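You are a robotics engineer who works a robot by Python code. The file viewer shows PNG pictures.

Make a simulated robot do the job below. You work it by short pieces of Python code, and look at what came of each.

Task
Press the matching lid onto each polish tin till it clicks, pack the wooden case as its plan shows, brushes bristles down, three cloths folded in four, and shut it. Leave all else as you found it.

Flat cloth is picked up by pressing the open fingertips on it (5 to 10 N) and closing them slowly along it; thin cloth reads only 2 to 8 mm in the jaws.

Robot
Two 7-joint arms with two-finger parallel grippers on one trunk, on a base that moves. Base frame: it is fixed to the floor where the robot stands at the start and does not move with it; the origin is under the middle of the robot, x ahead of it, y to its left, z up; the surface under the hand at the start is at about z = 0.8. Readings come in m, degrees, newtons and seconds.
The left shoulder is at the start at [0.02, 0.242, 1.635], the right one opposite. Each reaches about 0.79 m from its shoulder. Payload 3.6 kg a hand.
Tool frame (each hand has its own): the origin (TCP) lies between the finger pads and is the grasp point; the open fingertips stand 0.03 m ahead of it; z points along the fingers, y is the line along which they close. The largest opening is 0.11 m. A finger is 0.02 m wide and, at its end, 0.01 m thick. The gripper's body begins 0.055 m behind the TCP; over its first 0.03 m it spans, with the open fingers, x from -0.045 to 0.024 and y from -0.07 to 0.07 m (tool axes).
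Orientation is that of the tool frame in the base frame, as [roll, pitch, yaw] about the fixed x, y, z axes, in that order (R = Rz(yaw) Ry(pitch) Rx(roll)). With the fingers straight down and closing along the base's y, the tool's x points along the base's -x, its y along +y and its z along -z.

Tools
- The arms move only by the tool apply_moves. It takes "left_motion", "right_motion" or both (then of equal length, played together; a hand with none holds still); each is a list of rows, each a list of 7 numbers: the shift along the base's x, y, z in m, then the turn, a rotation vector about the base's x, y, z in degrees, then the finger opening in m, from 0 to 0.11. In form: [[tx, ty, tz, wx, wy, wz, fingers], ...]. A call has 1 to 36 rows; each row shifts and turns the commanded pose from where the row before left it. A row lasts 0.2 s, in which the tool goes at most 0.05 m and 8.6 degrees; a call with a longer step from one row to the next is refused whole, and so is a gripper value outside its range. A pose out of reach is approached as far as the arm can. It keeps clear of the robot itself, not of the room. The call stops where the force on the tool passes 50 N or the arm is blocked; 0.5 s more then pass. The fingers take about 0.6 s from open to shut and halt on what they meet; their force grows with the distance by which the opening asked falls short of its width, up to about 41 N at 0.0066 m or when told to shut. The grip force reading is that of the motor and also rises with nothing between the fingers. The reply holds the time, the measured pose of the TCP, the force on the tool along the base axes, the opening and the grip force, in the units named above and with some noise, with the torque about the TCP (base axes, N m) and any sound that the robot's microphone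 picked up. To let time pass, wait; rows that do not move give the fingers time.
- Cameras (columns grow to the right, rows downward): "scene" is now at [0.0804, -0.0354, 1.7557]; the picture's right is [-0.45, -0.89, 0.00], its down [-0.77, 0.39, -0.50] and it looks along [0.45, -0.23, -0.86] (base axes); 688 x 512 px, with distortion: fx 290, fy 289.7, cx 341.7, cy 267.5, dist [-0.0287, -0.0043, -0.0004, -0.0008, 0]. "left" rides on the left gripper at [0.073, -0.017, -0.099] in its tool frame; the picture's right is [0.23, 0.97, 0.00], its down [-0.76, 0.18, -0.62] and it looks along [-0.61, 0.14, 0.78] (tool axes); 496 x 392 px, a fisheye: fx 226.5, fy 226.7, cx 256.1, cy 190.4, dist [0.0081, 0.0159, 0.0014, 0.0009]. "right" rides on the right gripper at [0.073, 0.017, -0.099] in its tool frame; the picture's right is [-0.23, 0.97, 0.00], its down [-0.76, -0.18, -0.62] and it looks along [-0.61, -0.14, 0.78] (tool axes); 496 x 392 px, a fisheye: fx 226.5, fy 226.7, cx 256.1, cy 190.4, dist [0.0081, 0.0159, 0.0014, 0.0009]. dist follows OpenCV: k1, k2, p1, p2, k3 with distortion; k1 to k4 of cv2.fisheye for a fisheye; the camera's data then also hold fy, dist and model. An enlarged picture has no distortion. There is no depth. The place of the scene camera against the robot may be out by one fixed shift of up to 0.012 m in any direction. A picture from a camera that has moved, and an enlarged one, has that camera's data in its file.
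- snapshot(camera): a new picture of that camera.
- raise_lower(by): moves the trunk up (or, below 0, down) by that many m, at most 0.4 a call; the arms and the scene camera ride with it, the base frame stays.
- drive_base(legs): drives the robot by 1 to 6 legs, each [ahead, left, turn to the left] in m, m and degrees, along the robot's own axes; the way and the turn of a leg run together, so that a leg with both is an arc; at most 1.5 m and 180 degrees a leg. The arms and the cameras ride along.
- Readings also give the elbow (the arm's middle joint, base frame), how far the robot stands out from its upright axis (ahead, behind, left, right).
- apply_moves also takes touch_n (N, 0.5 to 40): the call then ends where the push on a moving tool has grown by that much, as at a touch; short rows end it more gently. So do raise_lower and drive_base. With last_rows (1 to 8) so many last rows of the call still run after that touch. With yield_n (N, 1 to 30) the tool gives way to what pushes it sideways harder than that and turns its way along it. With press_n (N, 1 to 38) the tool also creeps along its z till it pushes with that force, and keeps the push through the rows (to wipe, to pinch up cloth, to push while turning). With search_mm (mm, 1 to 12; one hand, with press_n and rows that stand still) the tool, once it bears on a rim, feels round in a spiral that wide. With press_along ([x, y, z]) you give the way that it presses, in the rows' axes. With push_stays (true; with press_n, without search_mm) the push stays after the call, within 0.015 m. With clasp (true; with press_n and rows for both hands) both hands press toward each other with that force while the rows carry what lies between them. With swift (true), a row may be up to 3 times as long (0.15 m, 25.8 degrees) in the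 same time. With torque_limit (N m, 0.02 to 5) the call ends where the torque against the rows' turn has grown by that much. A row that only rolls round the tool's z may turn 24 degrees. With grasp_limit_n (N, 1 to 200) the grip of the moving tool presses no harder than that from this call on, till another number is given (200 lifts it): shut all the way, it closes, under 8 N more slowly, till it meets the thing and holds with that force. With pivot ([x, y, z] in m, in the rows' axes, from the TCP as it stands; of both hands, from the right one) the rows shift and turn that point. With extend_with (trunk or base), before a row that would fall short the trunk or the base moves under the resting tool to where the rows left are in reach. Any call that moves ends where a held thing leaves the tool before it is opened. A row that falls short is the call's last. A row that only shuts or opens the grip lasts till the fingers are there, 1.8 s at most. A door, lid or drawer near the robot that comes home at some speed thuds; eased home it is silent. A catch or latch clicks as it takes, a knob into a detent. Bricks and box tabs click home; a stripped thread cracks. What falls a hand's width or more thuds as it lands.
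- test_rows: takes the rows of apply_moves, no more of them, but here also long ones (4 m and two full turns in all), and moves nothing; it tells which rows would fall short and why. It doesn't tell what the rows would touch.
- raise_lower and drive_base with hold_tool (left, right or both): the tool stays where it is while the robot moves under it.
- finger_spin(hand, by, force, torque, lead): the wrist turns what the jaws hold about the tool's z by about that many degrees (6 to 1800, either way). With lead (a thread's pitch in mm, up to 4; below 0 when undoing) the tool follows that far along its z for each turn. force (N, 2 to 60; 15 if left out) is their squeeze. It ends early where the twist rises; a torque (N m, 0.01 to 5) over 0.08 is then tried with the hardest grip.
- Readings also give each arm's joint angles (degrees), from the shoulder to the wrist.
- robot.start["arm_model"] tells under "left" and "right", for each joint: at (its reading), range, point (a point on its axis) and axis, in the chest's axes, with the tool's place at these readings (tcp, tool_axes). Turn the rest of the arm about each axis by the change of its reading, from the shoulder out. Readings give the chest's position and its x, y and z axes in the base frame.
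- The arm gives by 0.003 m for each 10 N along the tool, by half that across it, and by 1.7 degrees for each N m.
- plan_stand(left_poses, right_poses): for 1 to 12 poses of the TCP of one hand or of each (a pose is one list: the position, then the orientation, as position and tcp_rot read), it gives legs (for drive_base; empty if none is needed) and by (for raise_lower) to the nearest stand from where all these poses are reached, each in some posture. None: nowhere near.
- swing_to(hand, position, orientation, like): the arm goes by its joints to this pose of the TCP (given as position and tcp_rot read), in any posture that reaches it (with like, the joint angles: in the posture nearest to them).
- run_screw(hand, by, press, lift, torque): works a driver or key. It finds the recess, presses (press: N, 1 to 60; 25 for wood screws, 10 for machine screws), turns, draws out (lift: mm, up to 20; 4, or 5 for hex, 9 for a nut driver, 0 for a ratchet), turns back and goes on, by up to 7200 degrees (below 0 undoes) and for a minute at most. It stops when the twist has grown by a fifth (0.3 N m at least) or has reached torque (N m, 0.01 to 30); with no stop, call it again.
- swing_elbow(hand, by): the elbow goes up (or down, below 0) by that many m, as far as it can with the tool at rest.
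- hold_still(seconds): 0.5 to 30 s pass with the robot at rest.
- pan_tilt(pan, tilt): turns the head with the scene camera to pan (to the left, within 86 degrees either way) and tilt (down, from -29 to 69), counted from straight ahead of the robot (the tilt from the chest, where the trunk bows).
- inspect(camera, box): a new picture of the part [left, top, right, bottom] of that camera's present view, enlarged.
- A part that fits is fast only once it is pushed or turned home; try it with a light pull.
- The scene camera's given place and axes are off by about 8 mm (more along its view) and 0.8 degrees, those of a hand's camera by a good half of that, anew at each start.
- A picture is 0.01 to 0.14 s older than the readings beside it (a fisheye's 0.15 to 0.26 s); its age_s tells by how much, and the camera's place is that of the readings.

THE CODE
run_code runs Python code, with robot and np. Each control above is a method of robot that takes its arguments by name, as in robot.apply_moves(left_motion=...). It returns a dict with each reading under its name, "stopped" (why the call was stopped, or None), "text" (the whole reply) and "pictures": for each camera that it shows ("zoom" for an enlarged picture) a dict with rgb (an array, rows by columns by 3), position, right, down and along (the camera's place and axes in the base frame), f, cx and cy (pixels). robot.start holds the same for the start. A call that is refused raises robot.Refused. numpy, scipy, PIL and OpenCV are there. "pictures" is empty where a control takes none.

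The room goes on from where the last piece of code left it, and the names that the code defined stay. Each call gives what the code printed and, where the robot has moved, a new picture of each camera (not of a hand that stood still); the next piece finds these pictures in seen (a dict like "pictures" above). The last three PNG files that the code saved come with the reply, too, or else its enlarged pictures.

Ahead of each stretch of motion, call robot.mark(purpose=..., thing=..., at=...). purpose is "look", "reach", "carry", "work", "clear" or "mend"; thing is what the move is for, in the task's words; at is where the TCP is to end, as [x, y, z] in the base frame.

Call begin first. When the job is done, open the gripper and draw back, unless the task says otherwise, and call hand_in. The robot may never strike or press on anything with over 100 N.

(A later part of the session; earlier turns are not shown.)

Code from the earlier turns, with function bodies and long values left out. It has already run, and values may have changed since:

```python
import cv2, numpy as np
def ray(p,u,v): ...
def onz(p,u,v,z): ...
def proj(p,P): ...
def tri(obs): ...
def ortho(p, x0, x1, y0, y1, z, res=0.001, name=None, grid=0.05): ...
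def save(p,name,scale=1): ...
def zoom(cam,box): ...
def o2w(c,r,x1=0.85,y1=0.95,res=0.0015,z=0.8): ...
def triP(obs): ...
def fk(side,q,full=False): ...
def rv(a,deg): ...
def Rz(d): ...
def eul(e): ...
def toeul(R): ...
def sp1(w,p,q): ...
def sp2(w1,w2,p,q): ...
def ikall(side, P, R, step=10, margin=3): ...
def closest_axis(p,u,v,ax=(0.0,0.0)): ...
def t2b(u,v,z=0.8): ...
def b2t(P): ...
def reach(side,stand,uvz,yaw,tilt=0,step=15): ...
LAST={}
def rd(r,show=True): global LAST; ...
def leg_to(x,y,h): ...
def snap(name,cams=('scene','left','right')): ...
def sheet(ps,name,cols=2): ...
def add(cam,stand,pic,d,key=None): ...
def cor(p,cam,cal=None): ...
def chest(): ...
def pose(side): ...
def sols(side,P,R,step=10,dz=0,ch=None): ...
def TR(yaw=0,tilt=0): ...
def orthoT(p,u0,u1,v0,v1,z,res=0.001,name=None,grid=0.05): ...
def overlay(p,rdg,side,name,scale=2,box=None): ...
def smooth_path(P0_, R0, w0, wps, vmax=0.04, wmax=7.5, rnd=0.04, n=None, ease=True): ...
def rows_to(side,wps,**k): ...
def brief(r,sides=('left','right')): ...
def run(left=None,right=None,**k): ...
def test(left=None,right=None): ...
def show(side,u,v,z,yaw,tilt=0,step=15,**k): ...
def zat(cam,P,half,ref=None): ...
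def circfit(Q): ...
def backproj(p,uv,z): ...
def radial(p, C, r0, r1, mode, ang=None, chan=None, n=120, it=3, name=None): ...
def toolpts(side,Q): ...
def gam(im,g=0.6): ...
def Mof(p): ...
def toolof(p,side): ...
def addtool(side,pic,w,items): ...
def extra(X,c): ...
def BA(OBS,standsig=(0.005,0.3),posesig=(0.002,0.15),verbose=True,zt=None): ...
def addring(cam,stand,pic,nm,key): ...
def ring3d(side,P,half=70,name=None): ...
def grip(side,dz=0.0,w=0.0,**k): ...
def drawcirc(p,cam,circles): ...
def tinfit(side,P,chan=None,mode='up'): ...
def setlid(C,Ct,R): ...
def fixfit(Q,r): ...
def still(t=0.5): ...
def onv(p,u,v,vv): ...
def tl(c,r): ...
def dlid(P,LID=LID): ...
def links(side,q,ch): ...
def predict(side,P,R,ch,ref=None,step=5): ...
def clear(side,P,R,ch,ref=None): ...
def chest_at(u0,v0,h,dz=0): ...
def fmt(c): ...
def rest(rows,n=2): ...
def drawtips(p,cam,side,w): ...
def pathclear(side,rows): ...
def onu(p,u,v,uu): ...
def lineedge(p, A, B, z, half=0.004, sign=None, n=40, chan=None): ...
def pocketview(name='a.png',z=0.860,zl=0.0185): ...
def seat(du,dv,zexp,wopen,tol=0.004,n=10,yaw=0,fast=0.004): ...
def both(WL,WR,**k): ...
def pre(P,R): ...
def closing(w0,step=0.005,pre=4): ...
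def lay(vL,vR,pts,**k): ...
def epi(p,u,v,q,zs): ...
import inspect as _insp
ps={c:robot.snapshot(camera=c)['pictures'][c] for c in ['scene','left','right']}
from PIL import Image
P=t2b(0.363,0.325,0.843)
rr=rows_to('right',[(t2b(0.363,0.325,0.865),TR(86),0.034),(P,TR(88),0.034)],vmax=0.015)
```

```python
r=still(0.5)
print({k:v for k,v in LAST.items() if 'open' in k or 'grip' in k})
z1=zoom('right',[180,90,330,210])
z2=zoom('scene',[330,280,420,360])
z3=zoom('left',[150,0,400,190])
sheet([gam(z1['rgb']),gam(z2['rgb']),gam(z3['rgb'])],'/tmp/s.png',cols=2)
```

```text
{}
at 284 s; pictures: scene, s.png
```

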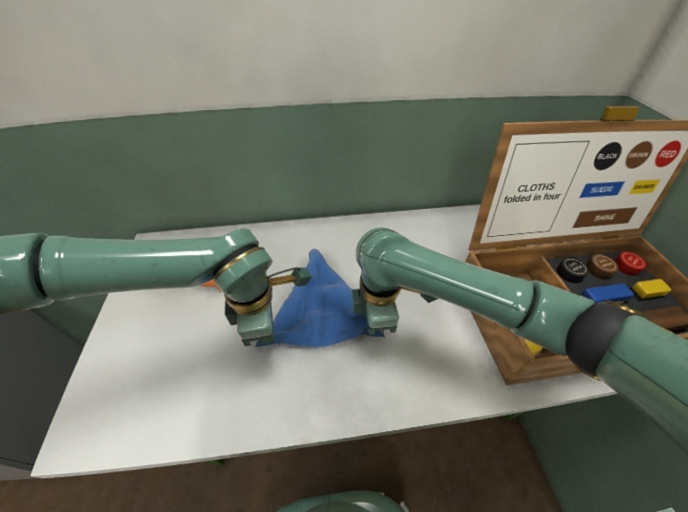

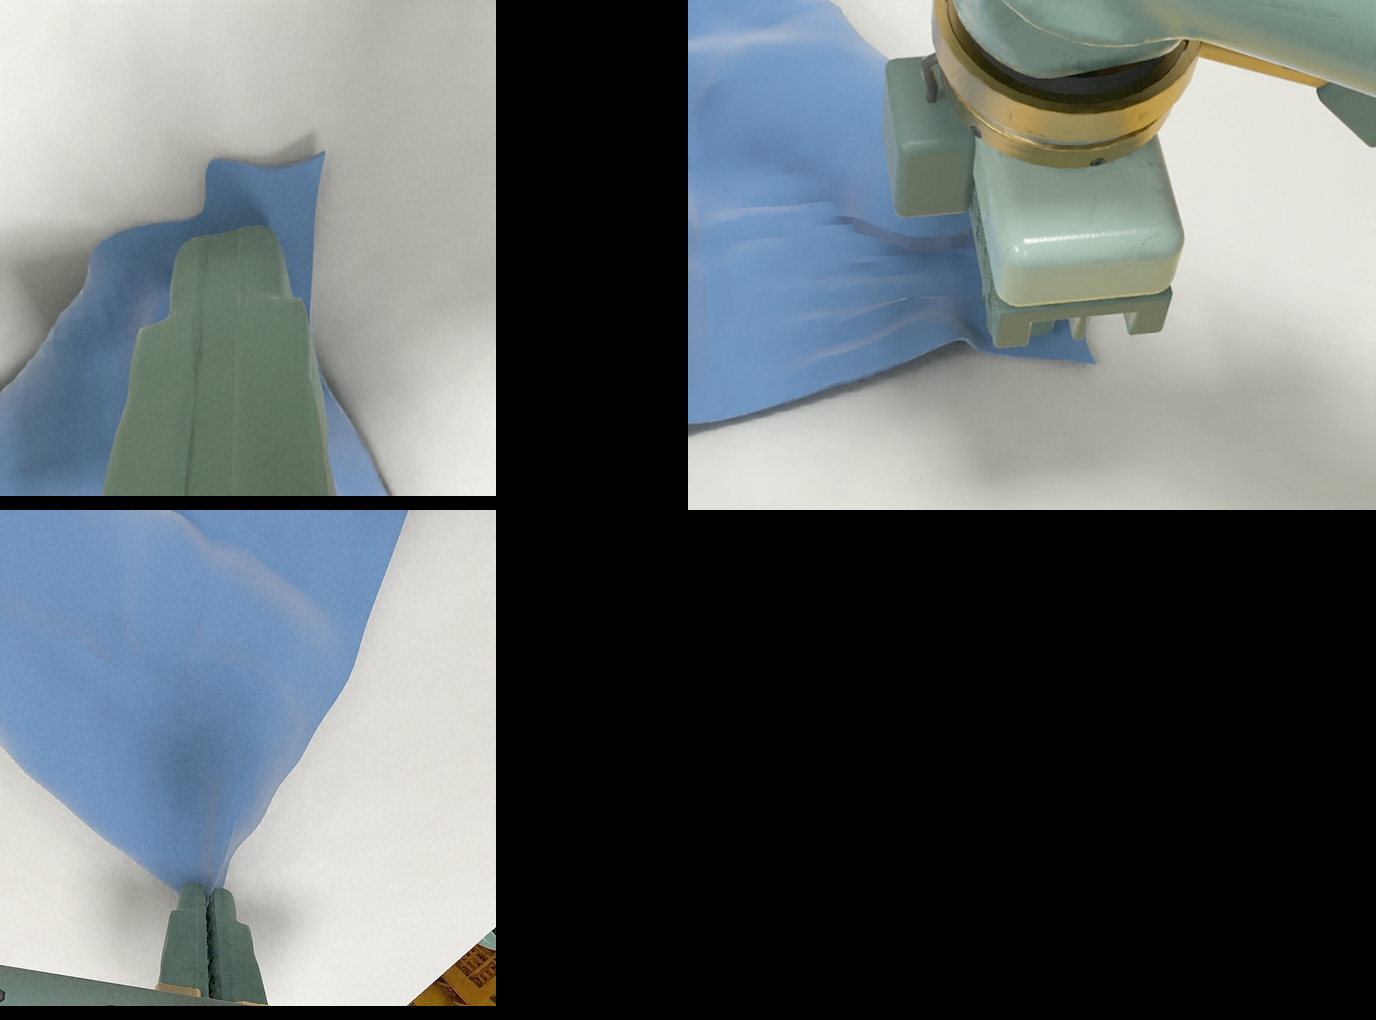

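```python
print(r['text'][:900])
robot.mark(purpose='mend',thing='blue cloth (lift second corner)',at=list(map(float,t2b(0.361,0.322,0.858))))
rr=rest(rows_to('right',[(t2b(0.361,0.322,0.860),None,0.0)],vmax=0.012),2)
r=run(right=rr)
z1=zoom('right',[160,60,350,230])
z2=zoom('scene',[330,280,420,360])
sheet([gam(z1['rgb']),gam(z2['rgb'])],'/tmp/s.png',cols=2)
```

```text
clock: 284.1
left_position: [0.4474, 0.4601, 0.8532]
left_tcp_rot: [179.8, 0.3, -95.7]
left_ft_force: [0.5, 0.1, 0.1]
left_mean force: [0.45, 0.14, 0.15]
left_ft_torque: [-0.02, 0.06, 0.06]
left_width: 0.0023
left_finger_force: 40.6
left_joint angles: [81.2, 22.1, -104.2, 95.4, -131.6, 86.0, -32.4]
left_elbow: [0.412, 0.7301, 1.1399]
right_position: [0.4168, 0.2524, 0.8333]
right_tcp_rot: [180.0, 0.2, -102.5]
right_ft_force: [1.2, 0.0, 6.3]
right_mean force: [1.21, -0.06, 6.32]
right_ft_torque: [0.04, 0.0, 0.0]
right_width: 0.0
right_finger_force: 31.5
right_joint angles: [49.8, 28.6, -64.5, 96.7, 88.1, -113.8, 7.0]
right_elbow: [0.203, 0.0562, 1.026]
trunk travel left (down, up): [-0.341, 0.422]
robot x, y, heading: [0.0069, 0.4648, -10.4]
stands out: [0.49, 0.31, 0.4, 0.44]
chest position: [0.0492, 0.459, 1.2279]
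chest axes: [[0.9767, -0.1825, -0.1133], [0.1837, 0.983, -0.0001], [0.111
right uvz [0.3612 0.3211 0.857 ] rpy [-0.2  0.2 88.2] F [ 0.1 -0.2  0.3] T [0.03 0.03 0.  ] w 0.0 grip 32.2 
    q [52.3, 30.3, -64.7, 100.1, 92.9, -117.2, 10.7] elbow [0.195 0.084 1.038]
t 285.4 stopped: None ["right joints allow a turn about the tool's z of: [160.0, -180.0]"]
at 285 s; pictures: scene, right, s.png
```

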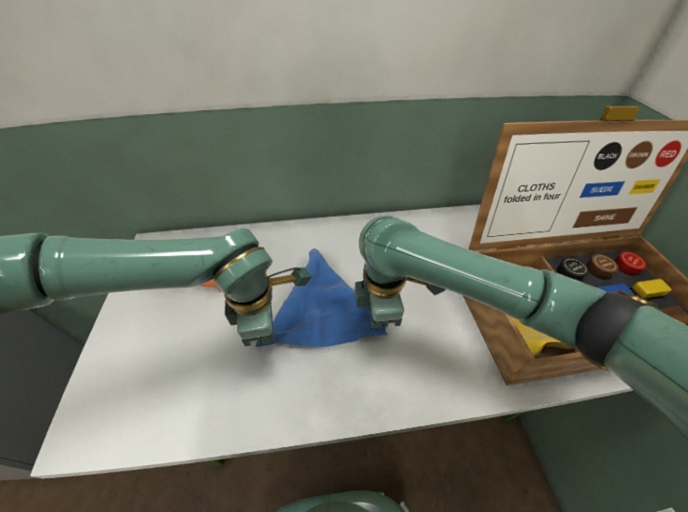

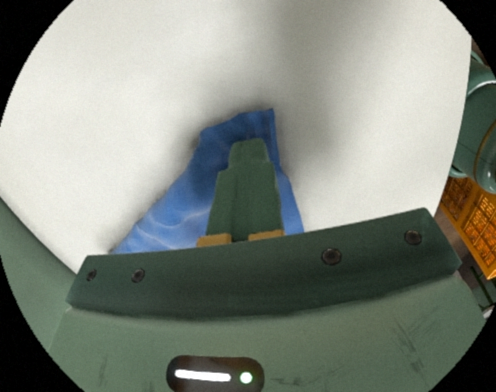

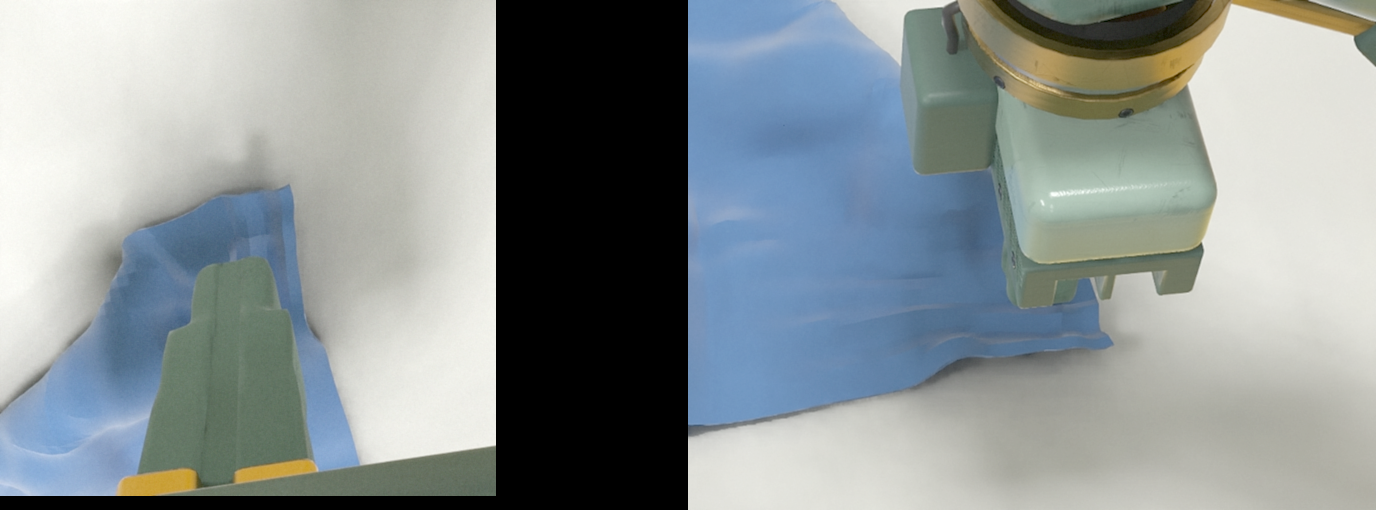

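```python
ps={c:robot.snapshot(camera=c)['pictures'][c] for c in ['scene','left','right']}
orthoT(cor(ps['right'],'right'),0.28,0.48,0.24,0.44,0.804,res=0.0003,name='/tmp/o_r.png',grid=0.02)
z2=zoom('scene',[240,235,420,370])
orthoT(cor(z2,'scene'),0.28,0.62,0.26,0.60,0.802,res=0.0004,name='/tmp/o_s.png',grid=0.02)
orthoT(cor(ps['left'],'left'),0.28,0.62,0.26,0.60,0.802,res=0.0004,name='/tmp/o_l.png',grid=0.02)
```

```text
at 285 s; pictures: o_r.png, o_s.png, o_l.png
```

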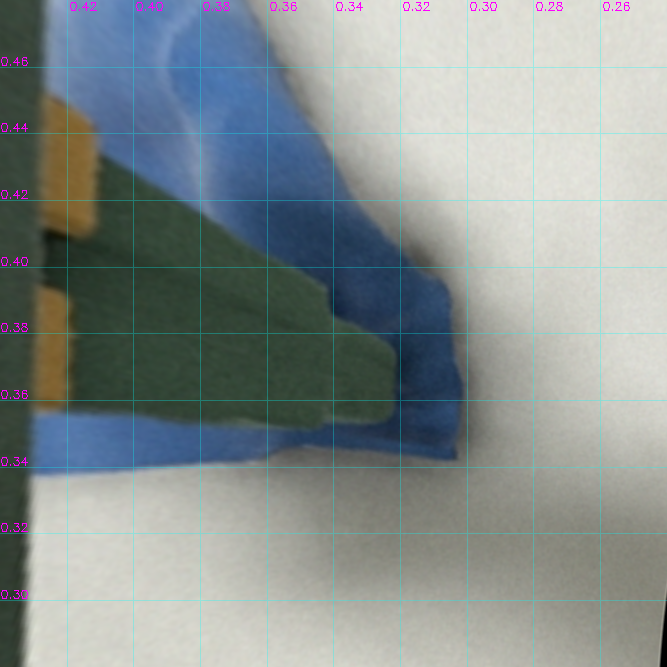

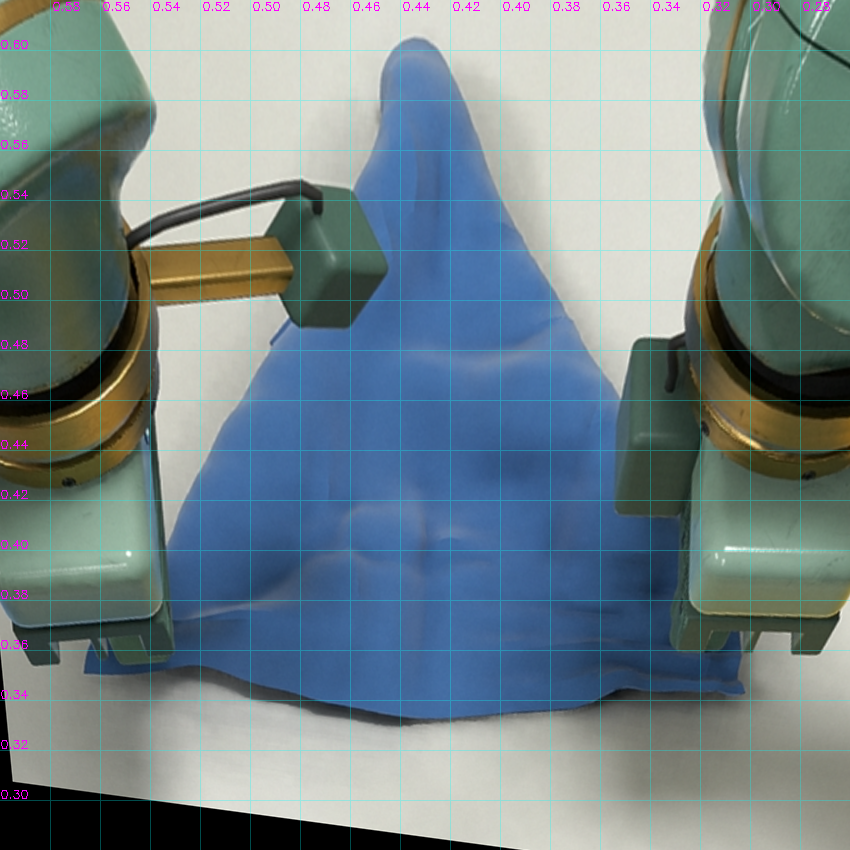

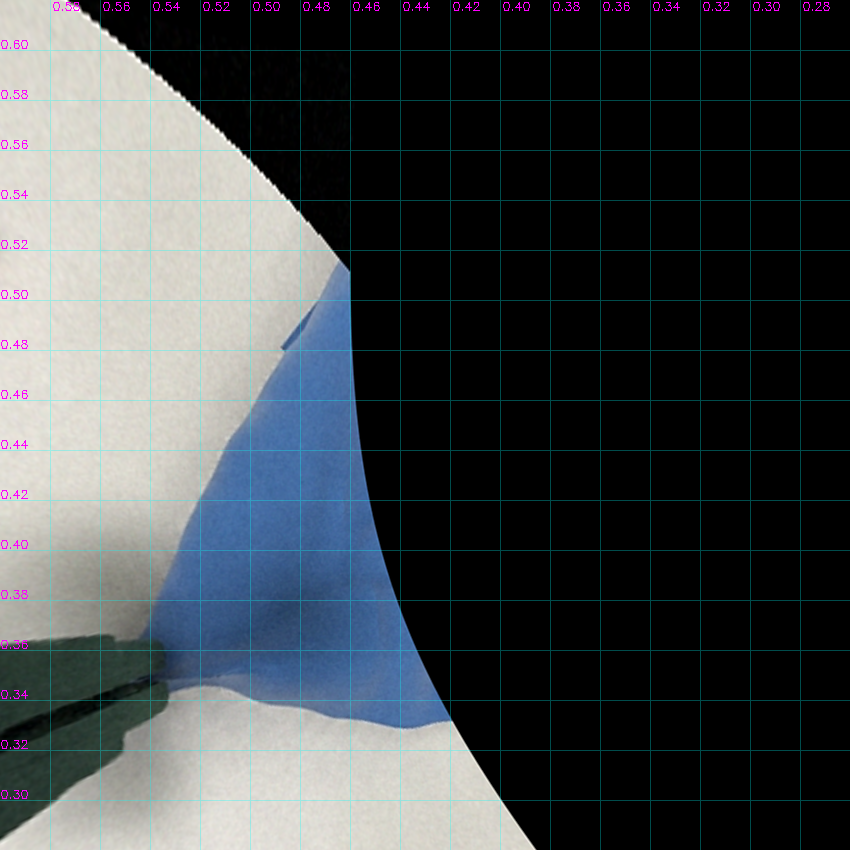

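```python
P=t2b(0.377,0.341,0.843)
robot.mark(purpose='mend',thing='blue cloth (second corner)',at=list(map(float,P)))
rr=rows_to('right',[(t2b(0.376,0.339,0.861),TR(136),0.05),(P,TR(140),0.05)],vmax=0.012)
ok=test(right=rr);print(len(rr),ok)
if ok:
    r=run(right=rr)
    if r['stopped'] is None:
        r=run(right=closing(0.05,pre=3),press_n=7)
z1=zoom('right',[160,60,350,230])
z2=zoom('scene',[310,270,420,360])
sheet([gam(z1['rgb']),gam(z2['rgb'])],'/tmp/s.png',cols=2)
```

```text
TEST: every row is in reach
10 True
right uvz [0.3771 0.3416 0.8429] rpy [  0.2   0.  139.9] F [ 0.1 -0.2  0.4] T [0.02 0.04 0.01] w 0.0502 grip 0.0 
    q [52.0, 25.1, -64.2, 93.2, 89.2, -115.7, -44.0] elbow [0.202 0.11  1.029]
t 287.8 stopped: None ["right joints allow a turn about the tool's z of: [210.0, -120.0]"]
right uvz [0.3777 0.3414 0.8338] rpy [  0.7  -0.3 139.8] F [0.5 0.7 7.7] T [ 0.06 -0.03  0.03] w 0.0023 grip 41.4 
    q [51.0, 24.9, -64.3, 92.3, 86.8, -113.6, -45.7] elbow [0.199 0.111 1.025]
t 292.2 stopped: None ["right joints allow a turn about the tool's z of: [220.0, -120.0]"]
at 292 s; pictures: scene, right, s.png
```

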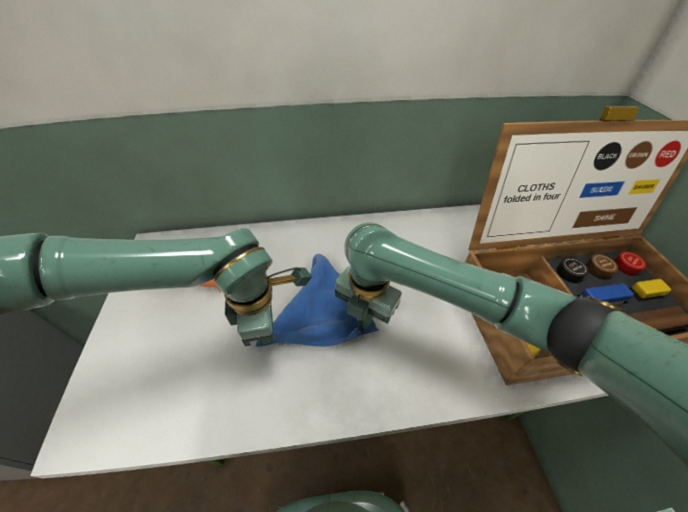

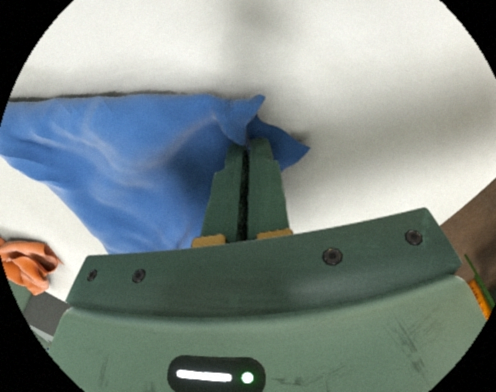

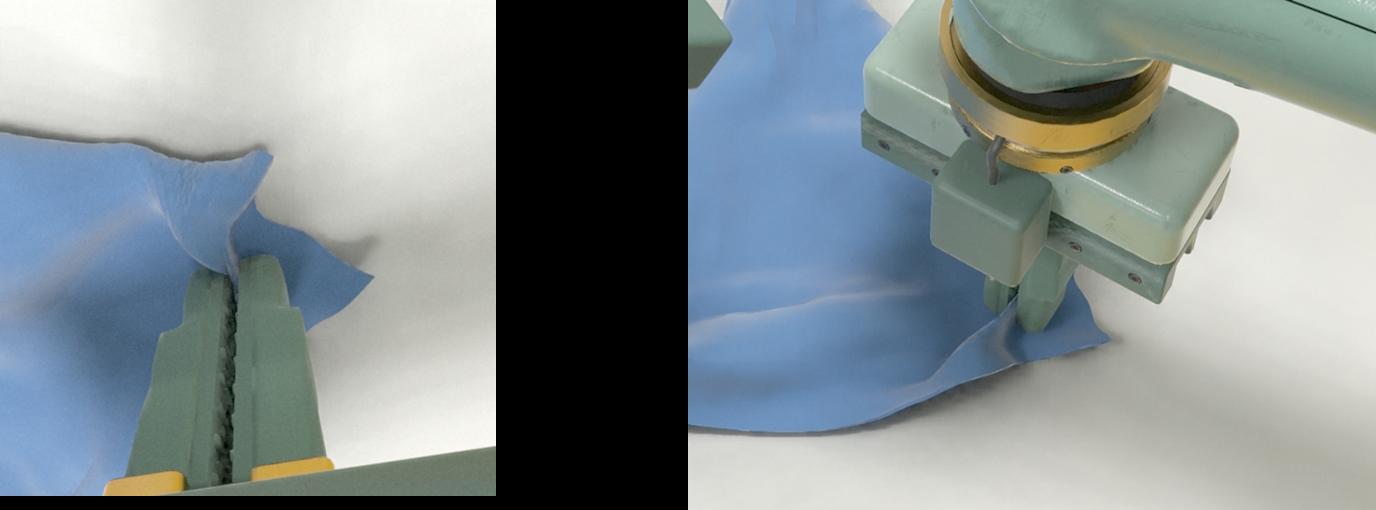

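```python
robot.mark(purpose='mend',thing='blue cloth (lift by two corners to open it out)',at=list(map(float,t2b(0.43,0.53,1.09))))
L,R=both([(t2b(0.375,0.533,0.92),None,None),(t2b(0.43,0.532,1.09),TR(92),None)],
         [(t2b(0.388,0.343,0.92),None,None),(t2b(0.434,0.342,1.094),TR(135),None)],vmax=0.025,rnd=0.03)
L=rest(L,3);R=rest(R,3)
ok=test(left=L,right=R);print(len(L),ok,pathclear('right',R).min(0))
if ok: r=run(left=L,right=R)
z2=zoom('scene',[200,150,440,380]);save(z2,'/tmp/z.png')
```

```text
TEST: every row is in reach
min clear lid/back/right [0.143 0.228 0.396] rows [ 9 11  1] unreach 0
15 True [0.143 0.228 0.396]
left uvz [0.4307 0.5317 1.0901] rpy [ 0.2  0.  92. ] F [0.2 0.4 0.1] T [-0.05  0.02  0.04] w 0.0023 grip 40.5 
    q [108.6, 19.6, -97.3, 85.2, -112.3, 106.3, -57.2] elbow [0.279 0.78  1.286]
right uvz [0.4335 0.342  1.0913] rpy [ -0.4   0.4 134.9] F [0.1 0.  0. ] T [0.03 0.03 0.04] w 0.0023 grip 40.8 
    q [90.2, 24.9, -70.6, 88.2, 135.0, -135.8, -22.3] elbow [0.277 0.112 1.203]
t 295.3 stopped: None ["left joints allow a turn about the tool's z of: [110.0, -250.0]", "right joints allow a turn about the tool's z of: [250.0, -170.0]"]
at 296 s; pictures: scene, right, left, z.png
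```

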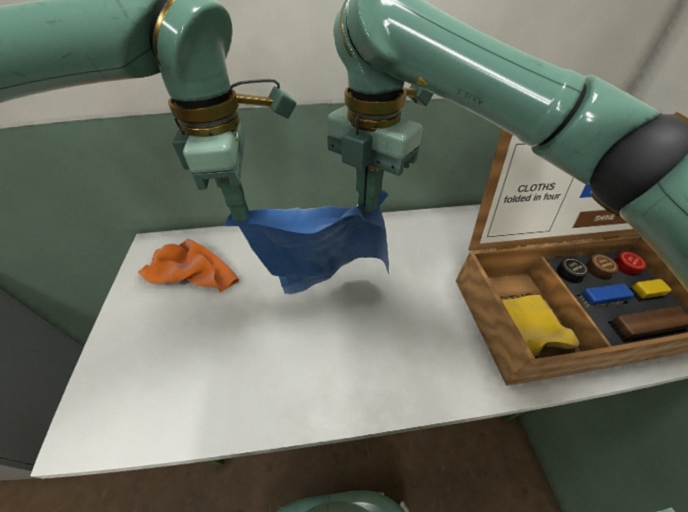

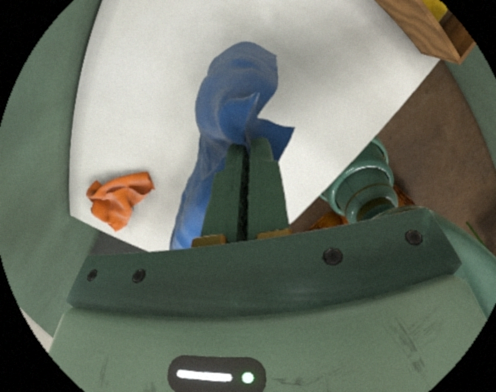

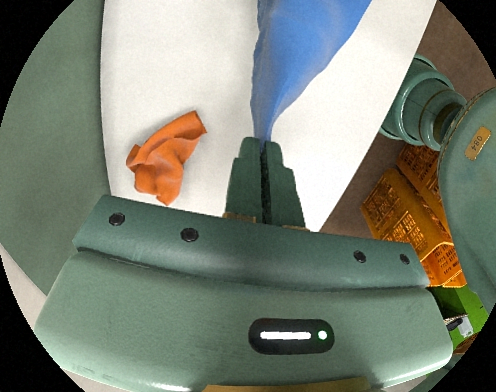

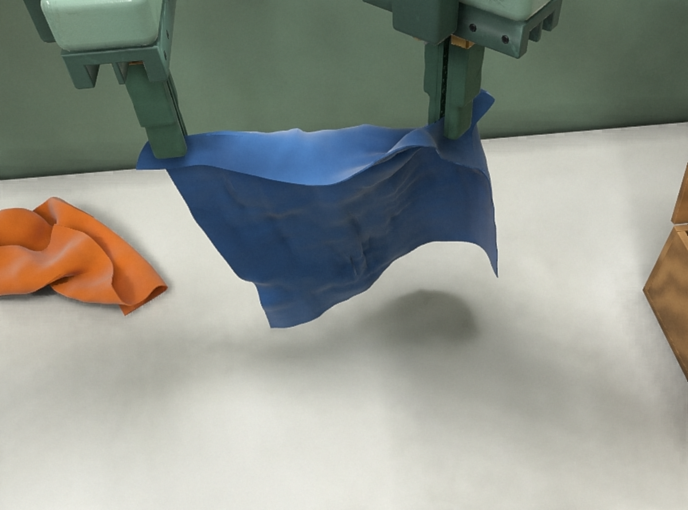

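```python
r=still(1.0)
zs=zoom('scene',[210,170,420,326]);save(zs,'/tmp/zs.png')
zr=zoom('right',[150,20,330,200]);
zl=zoom('left',[200,0,400,200]);
sheet([gam(zr['rgb']),gam(zl['rgb'])],'/tmp/s.png')
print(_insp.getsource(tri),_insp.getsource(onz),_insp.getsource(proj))
```

```text
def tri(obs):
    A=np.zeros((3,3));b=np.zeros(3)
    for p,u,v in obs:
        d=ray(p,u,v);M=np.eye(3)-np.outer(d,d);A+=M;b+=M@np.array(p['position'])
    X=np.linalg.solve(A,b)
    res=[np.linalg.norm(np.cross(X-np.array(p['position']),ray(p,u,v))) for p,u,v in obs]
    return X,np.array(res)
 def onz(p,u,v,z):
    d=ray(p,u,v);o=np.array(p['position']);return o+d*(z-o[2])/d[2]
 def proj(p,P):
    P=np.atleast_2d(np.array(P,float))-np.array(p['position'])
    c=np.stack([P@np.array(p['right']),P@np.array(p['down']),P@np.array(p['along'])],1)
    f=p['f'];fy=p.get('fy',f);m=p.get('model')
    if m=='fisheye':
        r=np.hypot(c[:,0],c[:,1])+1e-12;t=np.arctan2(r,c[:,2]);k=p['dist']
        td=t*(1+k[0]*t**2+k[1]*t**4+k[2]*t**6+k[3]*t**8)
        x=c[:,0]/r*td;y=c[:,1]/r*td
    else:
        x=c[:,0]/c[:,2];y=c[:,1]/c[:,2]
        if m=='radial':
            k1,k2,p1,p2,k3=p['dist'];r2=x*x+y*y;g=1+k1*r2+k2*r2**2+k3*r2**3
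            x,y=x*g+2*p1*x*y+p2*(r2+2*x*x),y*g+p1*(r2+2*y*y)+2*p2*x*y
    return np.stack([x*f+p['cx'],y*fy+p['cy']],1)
at 299 s; pictures: scene, zs.png, s.png
```

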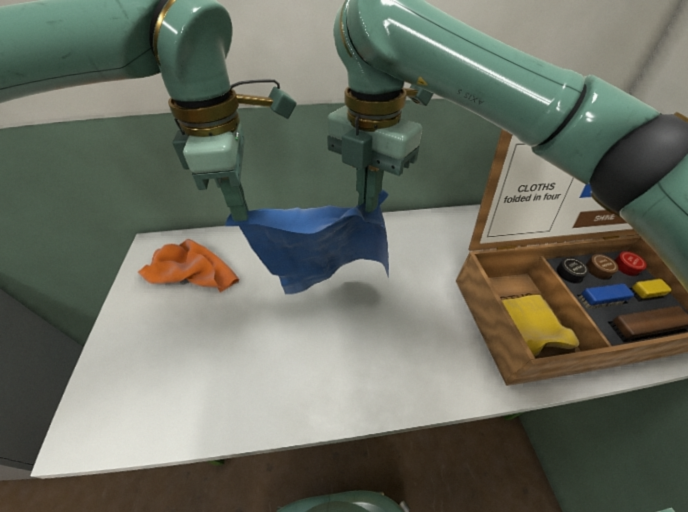

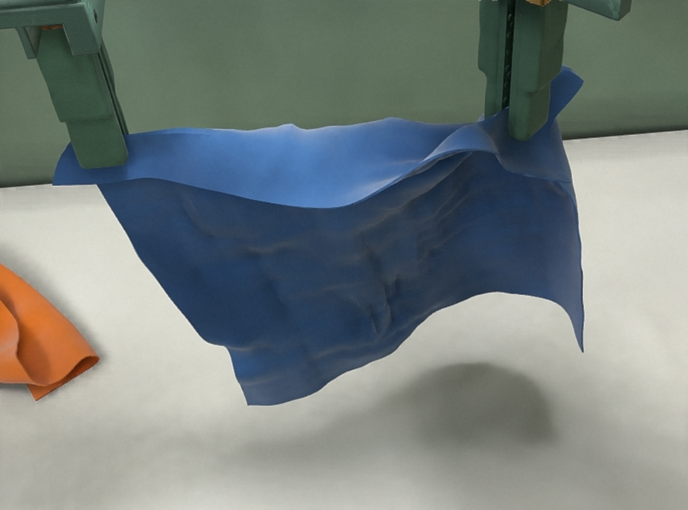

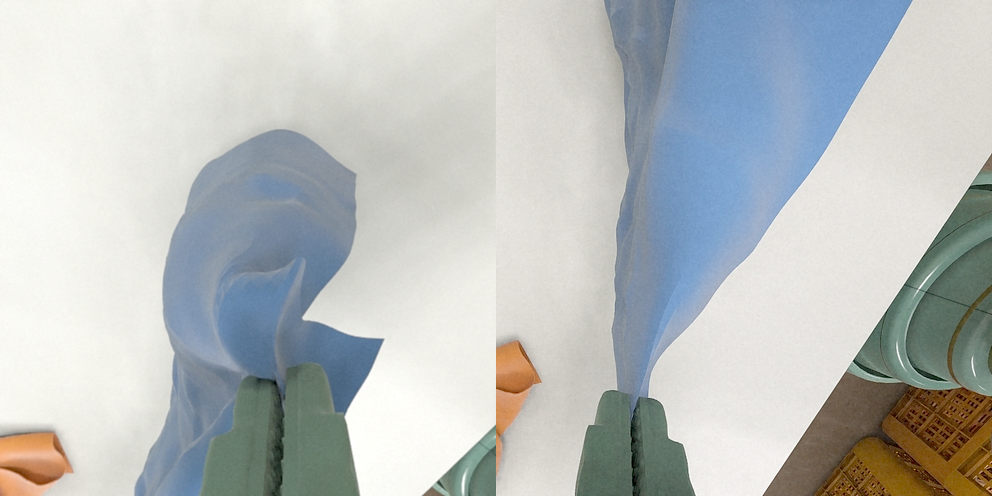

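```python
S=cor(zs,'scene');Rr=cor(zr,'right')
for nm,a,b in [('BR corner',(583,351),(356,174)),('top corner',(571,184),(384,339)),('ridge tip',(583,82),(303,259))]:
    X,res=tri([(S,*a),(Rr,*b)]);print(nm,b2t(X),res)
for z in (0.82,0.83,0.84,0.85):
    print(z,[b2t(onz(S,u,v,z))[:2].round(3).tolist() for u,v in [(248,404),(300,398),(380,357),(440,310),(500,292),(560,305),(583,351)]])
```

```text
BR corner [0.4226 0.2925 0.886 ] [0.0001 0.0001]
top corner [0.4105 0.3199 1.0341] [0.0001 0.0001]
ridge tip [0.451  0.3075 1.0627] [0.0004 0.0004]
0.82 [[0.458, 0.505], [0.459, 0.47], [0.487, 0.413], [0.524, 0.366], [0.536, 0.319], [0.517, 0.278], [0.473, 0.272]]
0.83 [[0.451, 0.504], [0.451, 0.47], [0.479, 0.414], [0.516, 0.367], [0.527, 0.322], [0.509, 0.281], [0.465, 0.275]]
0.84 [[0.444, 0.502], [0.444, 0.469], [0.471, 0.414], [0.507, 0.368], [0.518, 0.324], [0.5, 0.284], [0.458, 0.278]]
0.85 [[0.436, 0.501], [0.437, 0.468], [0.463, 0.415], [0.498, 0.37], [0.509, 0.326], [0.492, 0.287], [0.45, 0.281]]
at 299 s; pictures: none, as the robot has not moved
```

```python
pts=[(0.275,1.085),(0.28,1.045),(0.335,0.99),(0.395,0.945),(0.445,0.915)]
L,R=lay(0.532,0.342,pts,vmax=0.022,rnd=0.03)
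L=rest(L,3);R=rest(R,3)
ok=test(left=L,right=R);print(len(L),ok,pathclear('right',R).min(0))
if ok:
    robot.mark(purpose='work',thing='blue cloth (lay lower half down for the first fold)',at=list(map(float,t2b(0.445,0.532,0.915))))
    r=run(left=L,right=R)
    z2=zoom('scene',[200,200,460,430]);save(z2,'/tmp/z.png')
    orthoT(cor(z2,'scene'),0.18,0.52,0.26,0.60,0.802,res=0.0004,name='/tmp/o_s.png',grid=0.02)
```

```text
TEST: every row is in reach
min clear lid/back/right [0.136 0.212 0.367] rows [18 19  8] unreach 0
23 True [0.136 0.212 0.367]
left uvz [0.4445 0.5324 0.9145] rpy [ 0.2  0.  91.9] F [0.1 0.2 0.3] T [-0.03  0.    0.04] w 0.0023 grip 41.1 
    q [89.3, 16.5, -101.8, 77.2, -120.3, 89.2, -52.5] elbow [0.286 0.764 1.181]
right uvz [0.4492 0.3416 0.9188] rpy [ -0.5   0.3 134.8] F [ 0.1 -0.1  0.3] T [0.02 0.04 0.04] w 0.0023 grip 41.3 
    q [66.7, 20.6, -64.8, 80.1, 101.9, -120.9, -41.9] elbow [0.251 0.134 1.087]
t 303.3 stopped: None ["left joints allow a turn about the tool's z of: [120.0, -240.0]", "right joints allow a turn about the tool's z of: [220.0, -130.0]"]
at 303 s; pictures: scene, right, left, z.png, o_s.png
```

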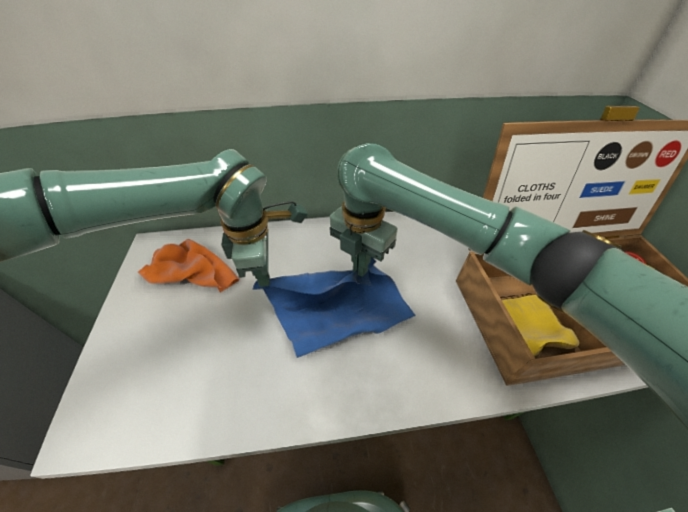

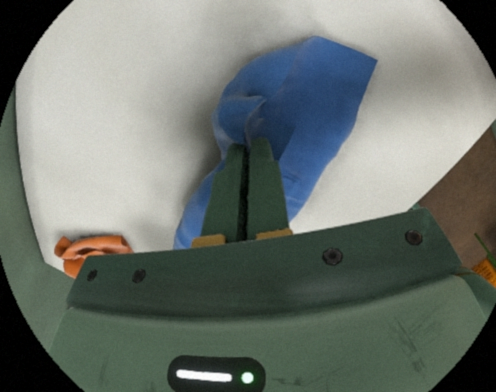

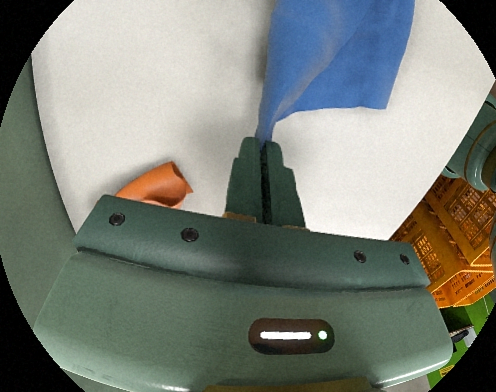

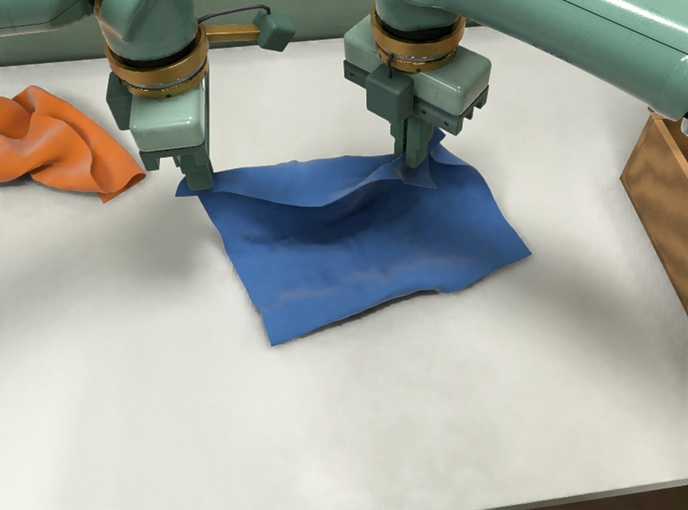

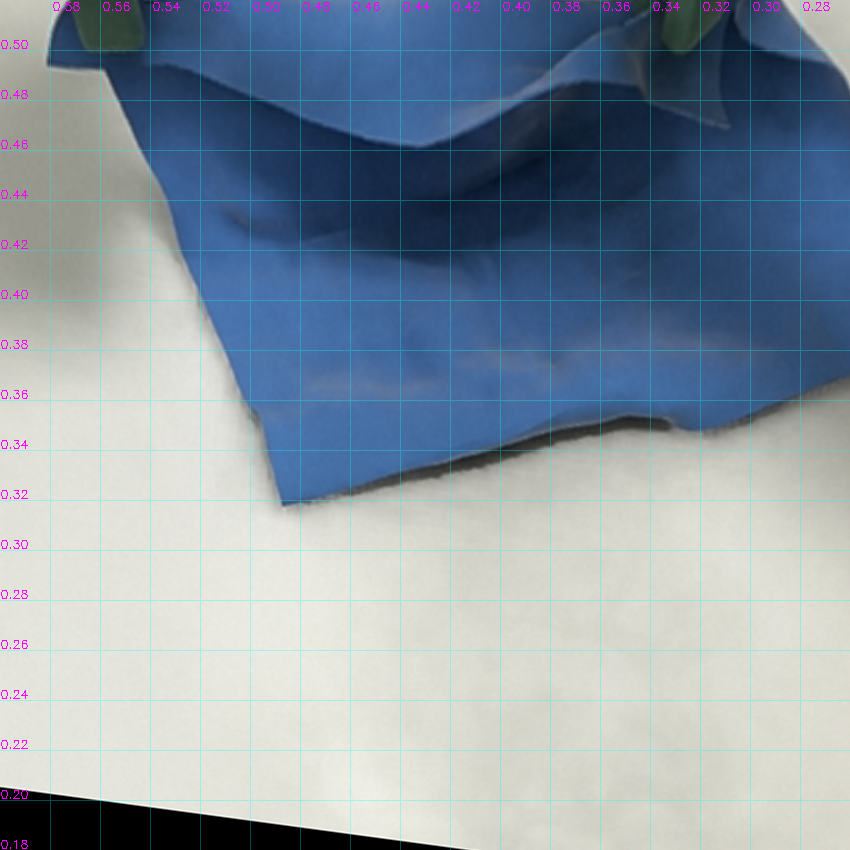

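```python
S=cor(z2,'scene')
CL=b2t(onz(S,272,345,0.802))[:2];CR=b2t(onz(S,531,255,0.802))[:2]
print(CL,CR,np.linalg.norm(CR-CL))
e=(CR-CL)/np.linalg.norm(CR-CL);n=np.array([-e[1],e[0]]);ang=np.degrees(np.arctan2(n[1],n[0]));print(e,n,ang)
def cw(C,a,b,z,du=0): 
    p=C+a*e+b*n;return t2b(p[0]+du,p[1],z)
WL=[(cw(CL,0.012,0.095,0.907),None,None),(cw(CL,0.026,0.058,0.882),None,None),(cw(CL,0.028,0.036,0.848),TR(95+ang),None)]
WR=[(cw(CR,-0.072,0.08,0.905,0.004),None,None),(cw(CR,-0.058,0.06,0.88,0.004),None,None),(cw(CR,-0.054,0.047,0.852,0.004),TR(138+ang),None)]
for a,b in zip(WL,WR): print(b2t(a[0]),b2t(b[0]),np.linalg.norm(a[0]-b[0]))
L,R=both(WL,WR,vmax=0.015,rnd=0.02)
L=rest(L,3);R=rest(R,3)
ok=test(left=L,right=R);print(len(L),ok,pathclear('right',R).min(0))
```

```text
[0.3186 0.4863] [0.3763 0.2345] 0.258407638316063
[ 0.2236 -0.9747] [0.9747 0.2236] 12.919767714291181
[0.4138 0.4959 0.907 ] [0.4422 0.3225 0.905 ] 0.1756645201137035
[0.3809 0.474  0.882 ] [0.4258 0.3044 0.88  ] 0.1754126012179493
[0.3599 0.4671 0.848 ] [0.4141 0.2976 0.852 ] 0.1779718119756699
TEST: every row is in reach
min clear lid/back/right [0.1   0.213 0.387] rows [6 0 9] unreach 0
14 True [0.1   0.213 0.387]
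at 303 s; pictures: scene
```

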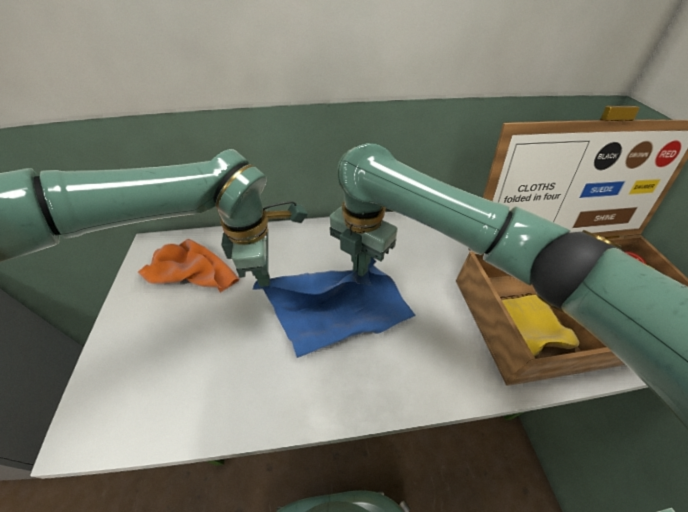

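```python
WL=[(cw(CL,0.008,0.095,0.907),None,None),(cw(CL,0.022,0.058,0.882),None,None),(cw(CL,0.024,0.036,0.848),TR(95+ang),None)]
WR=[(cw(CR,-0.068,0.08,0.905,0.004),None,None),(cw(CR,-0.054,0.06,0.88,0.004),None,None),(cw(CR,-0.051,0.047,0.852,0.004),TR(135+ang),None)]
L,R=both(WL,WR,vmax=0.015,rnd=0.02)
L=rest(L,3);R=rest(R,3)
ok=test(left=L,right=R)
if ok:
    robot.mark(purpose='work',thing='blue cloth (first fold)',at=list(map(float,WL[-1][0])))
    r=run(left=L,right=R)
    z2=zoom('scene',[240,240,440,388]);save(z2,'/tmp/z.png')
    orthoT(cor(z2,'scene'),0.26,0.56,0.20,0.54,0.802,res=0.0004,name='/tmp/o_s.png',grid=0.02)
```

```text
TEST: every row is in reach
left uvz [0.3591 0.4703 0.8481] rpy [  0.    0.1 107.8] F [0.  0.3 0.4] T [-0.04  0.   -0.03] w 0.0023 grip 41.3 
    q [79.7, 10.9, -102.8, 85.8, -131.5, 87.3, -18.8] elbow [0.279 0.733 1.129]
right uvz [0.4146 0.2941 0.8521] rpy [  0.1   0.1 148.1] F [ 0.2 -0.1  0.4] T [ 0.02  0.04 -0.03] w 0.0023 grip 41.1 
    q [55.1, 28.7, -62.1, 87.5, 91.5, -113.1, -61.8] elbow [0.207 0.091 1.047]
t 306.2 stopped: None ["left joints allow a turn about the tool's z of: [160.0, -210.0]", "right joints allow a turn about the tool's z of: [230.0, -110.0]"]
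at 306 s; pictures: scene, right, left, z.png, o_s.png
```

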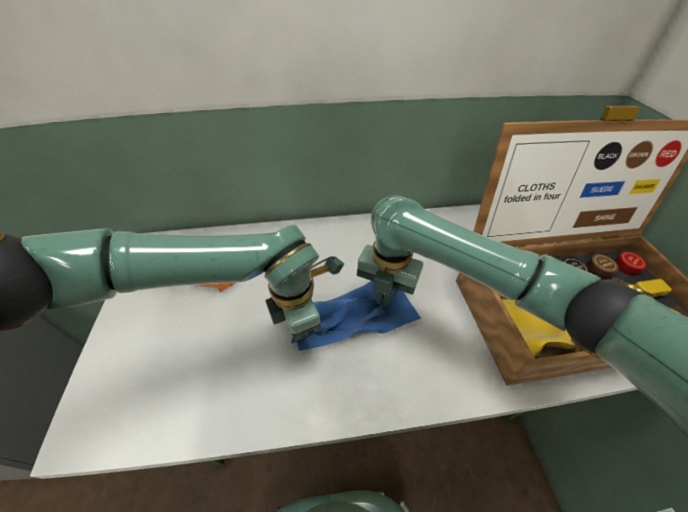

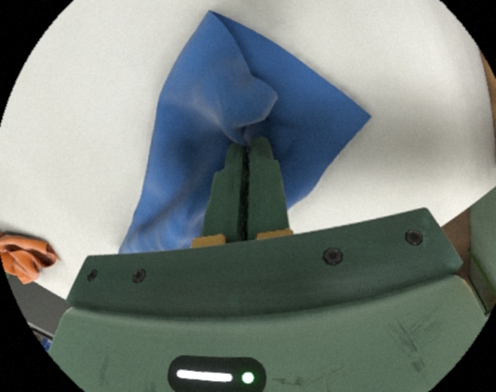

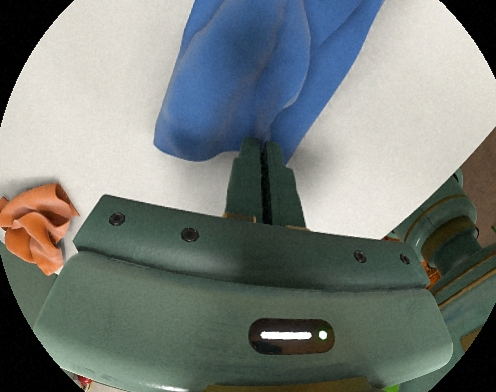

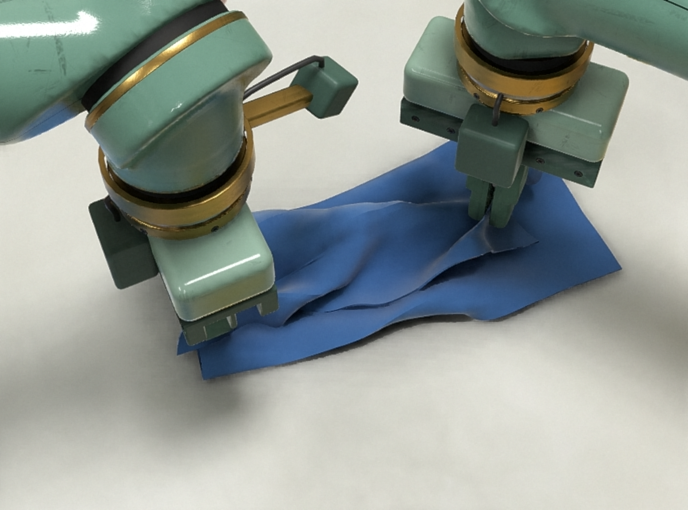

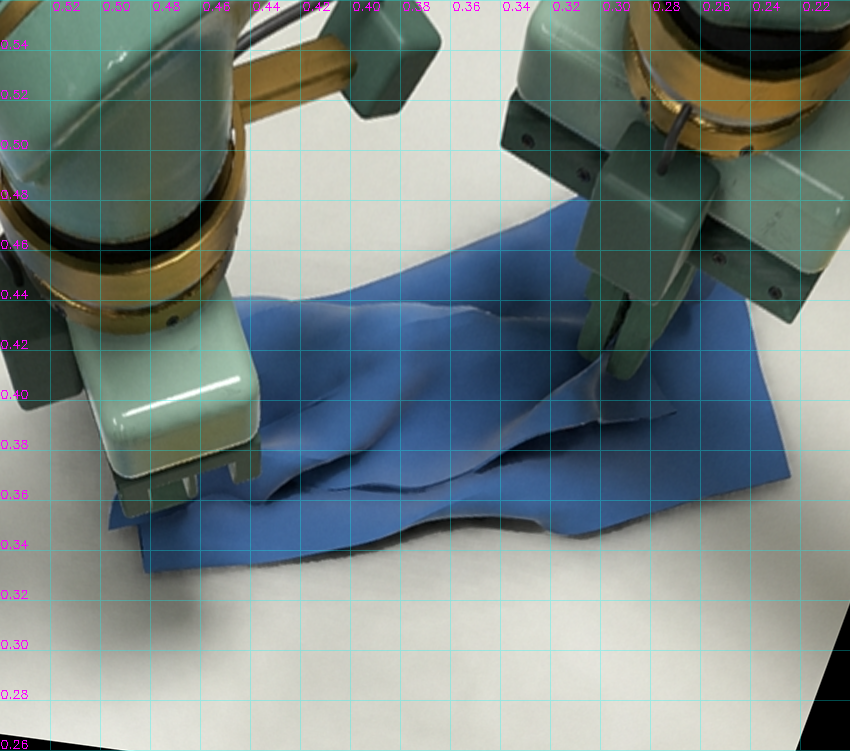

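```python
ps={c:robot.snapshot(camera=c)['pictures'][c] for c in ['left','right']}
for c in ps:
    q=cor(ps[c],c);q['rgb']=gam(q['rgb'])
    orthoT(q,0.26,0.56,0.20,0.54,0.806,res=0.0004,name=f'/tmp/o_{c}.png',grid=0.02)
```

```text
at 306 s; pictures: o_left.png, o_right.png
```

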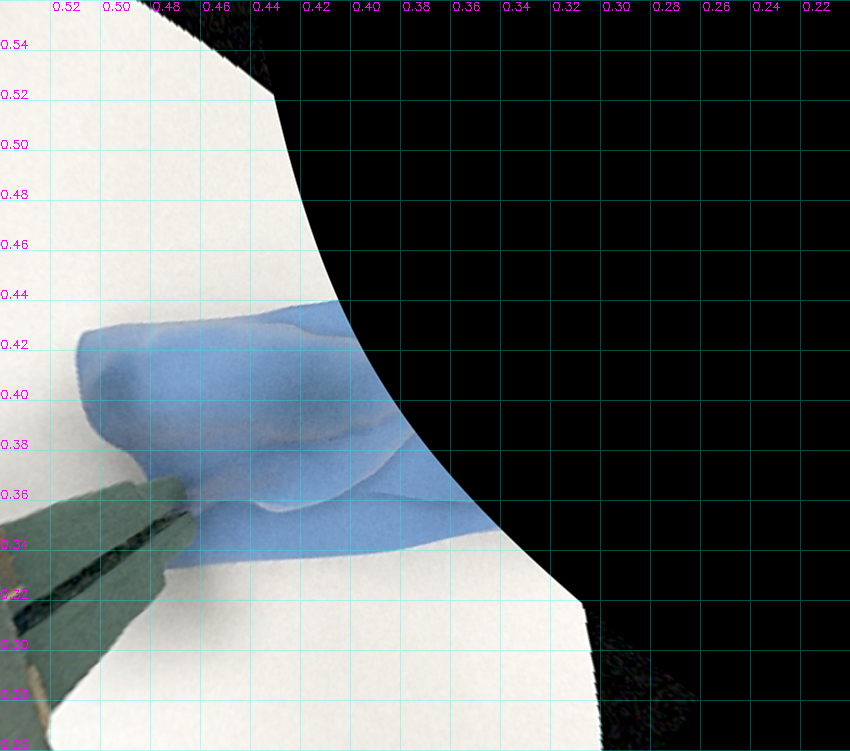

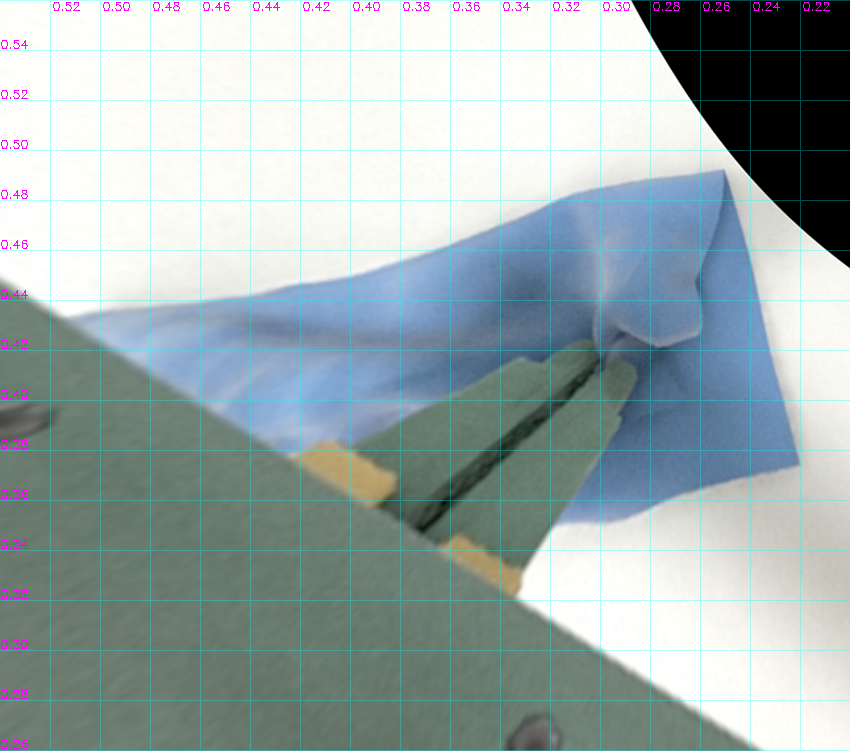

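```python
zl=zoom('left',[130,0,350,200]);zr=zoom('right',[110,0,380,260])
z3=zoom('scene',[285,280,385,355])
def big(im,s=1.4): return np.array(Image.fromarray(im).resize((int(im.shape[1]*s),int(im.shape[0]*s)),Image.LANCZOS))
def enh(im):
    f=im.astype(float);m=(f[...,2]>f[...,0]+20)
    lo,hi=np.percentile(f[...,2][m],[1,99.5]);g=np.clip((f[...,2]-lo*0.8)/(hi-lo*0.8),0,1)*255
    o=im.copy();o[m]=np.stack([g*0.6,g*0.8,g],-1)[m].astype(np.uint8);return o
sheet([big(enh(zl['rgb'])),big(enh(zr['rgb'])),enh(z3['rgb'])],'/tmp/s.png')
```

```text
at 306 s; pictures: s.png
```

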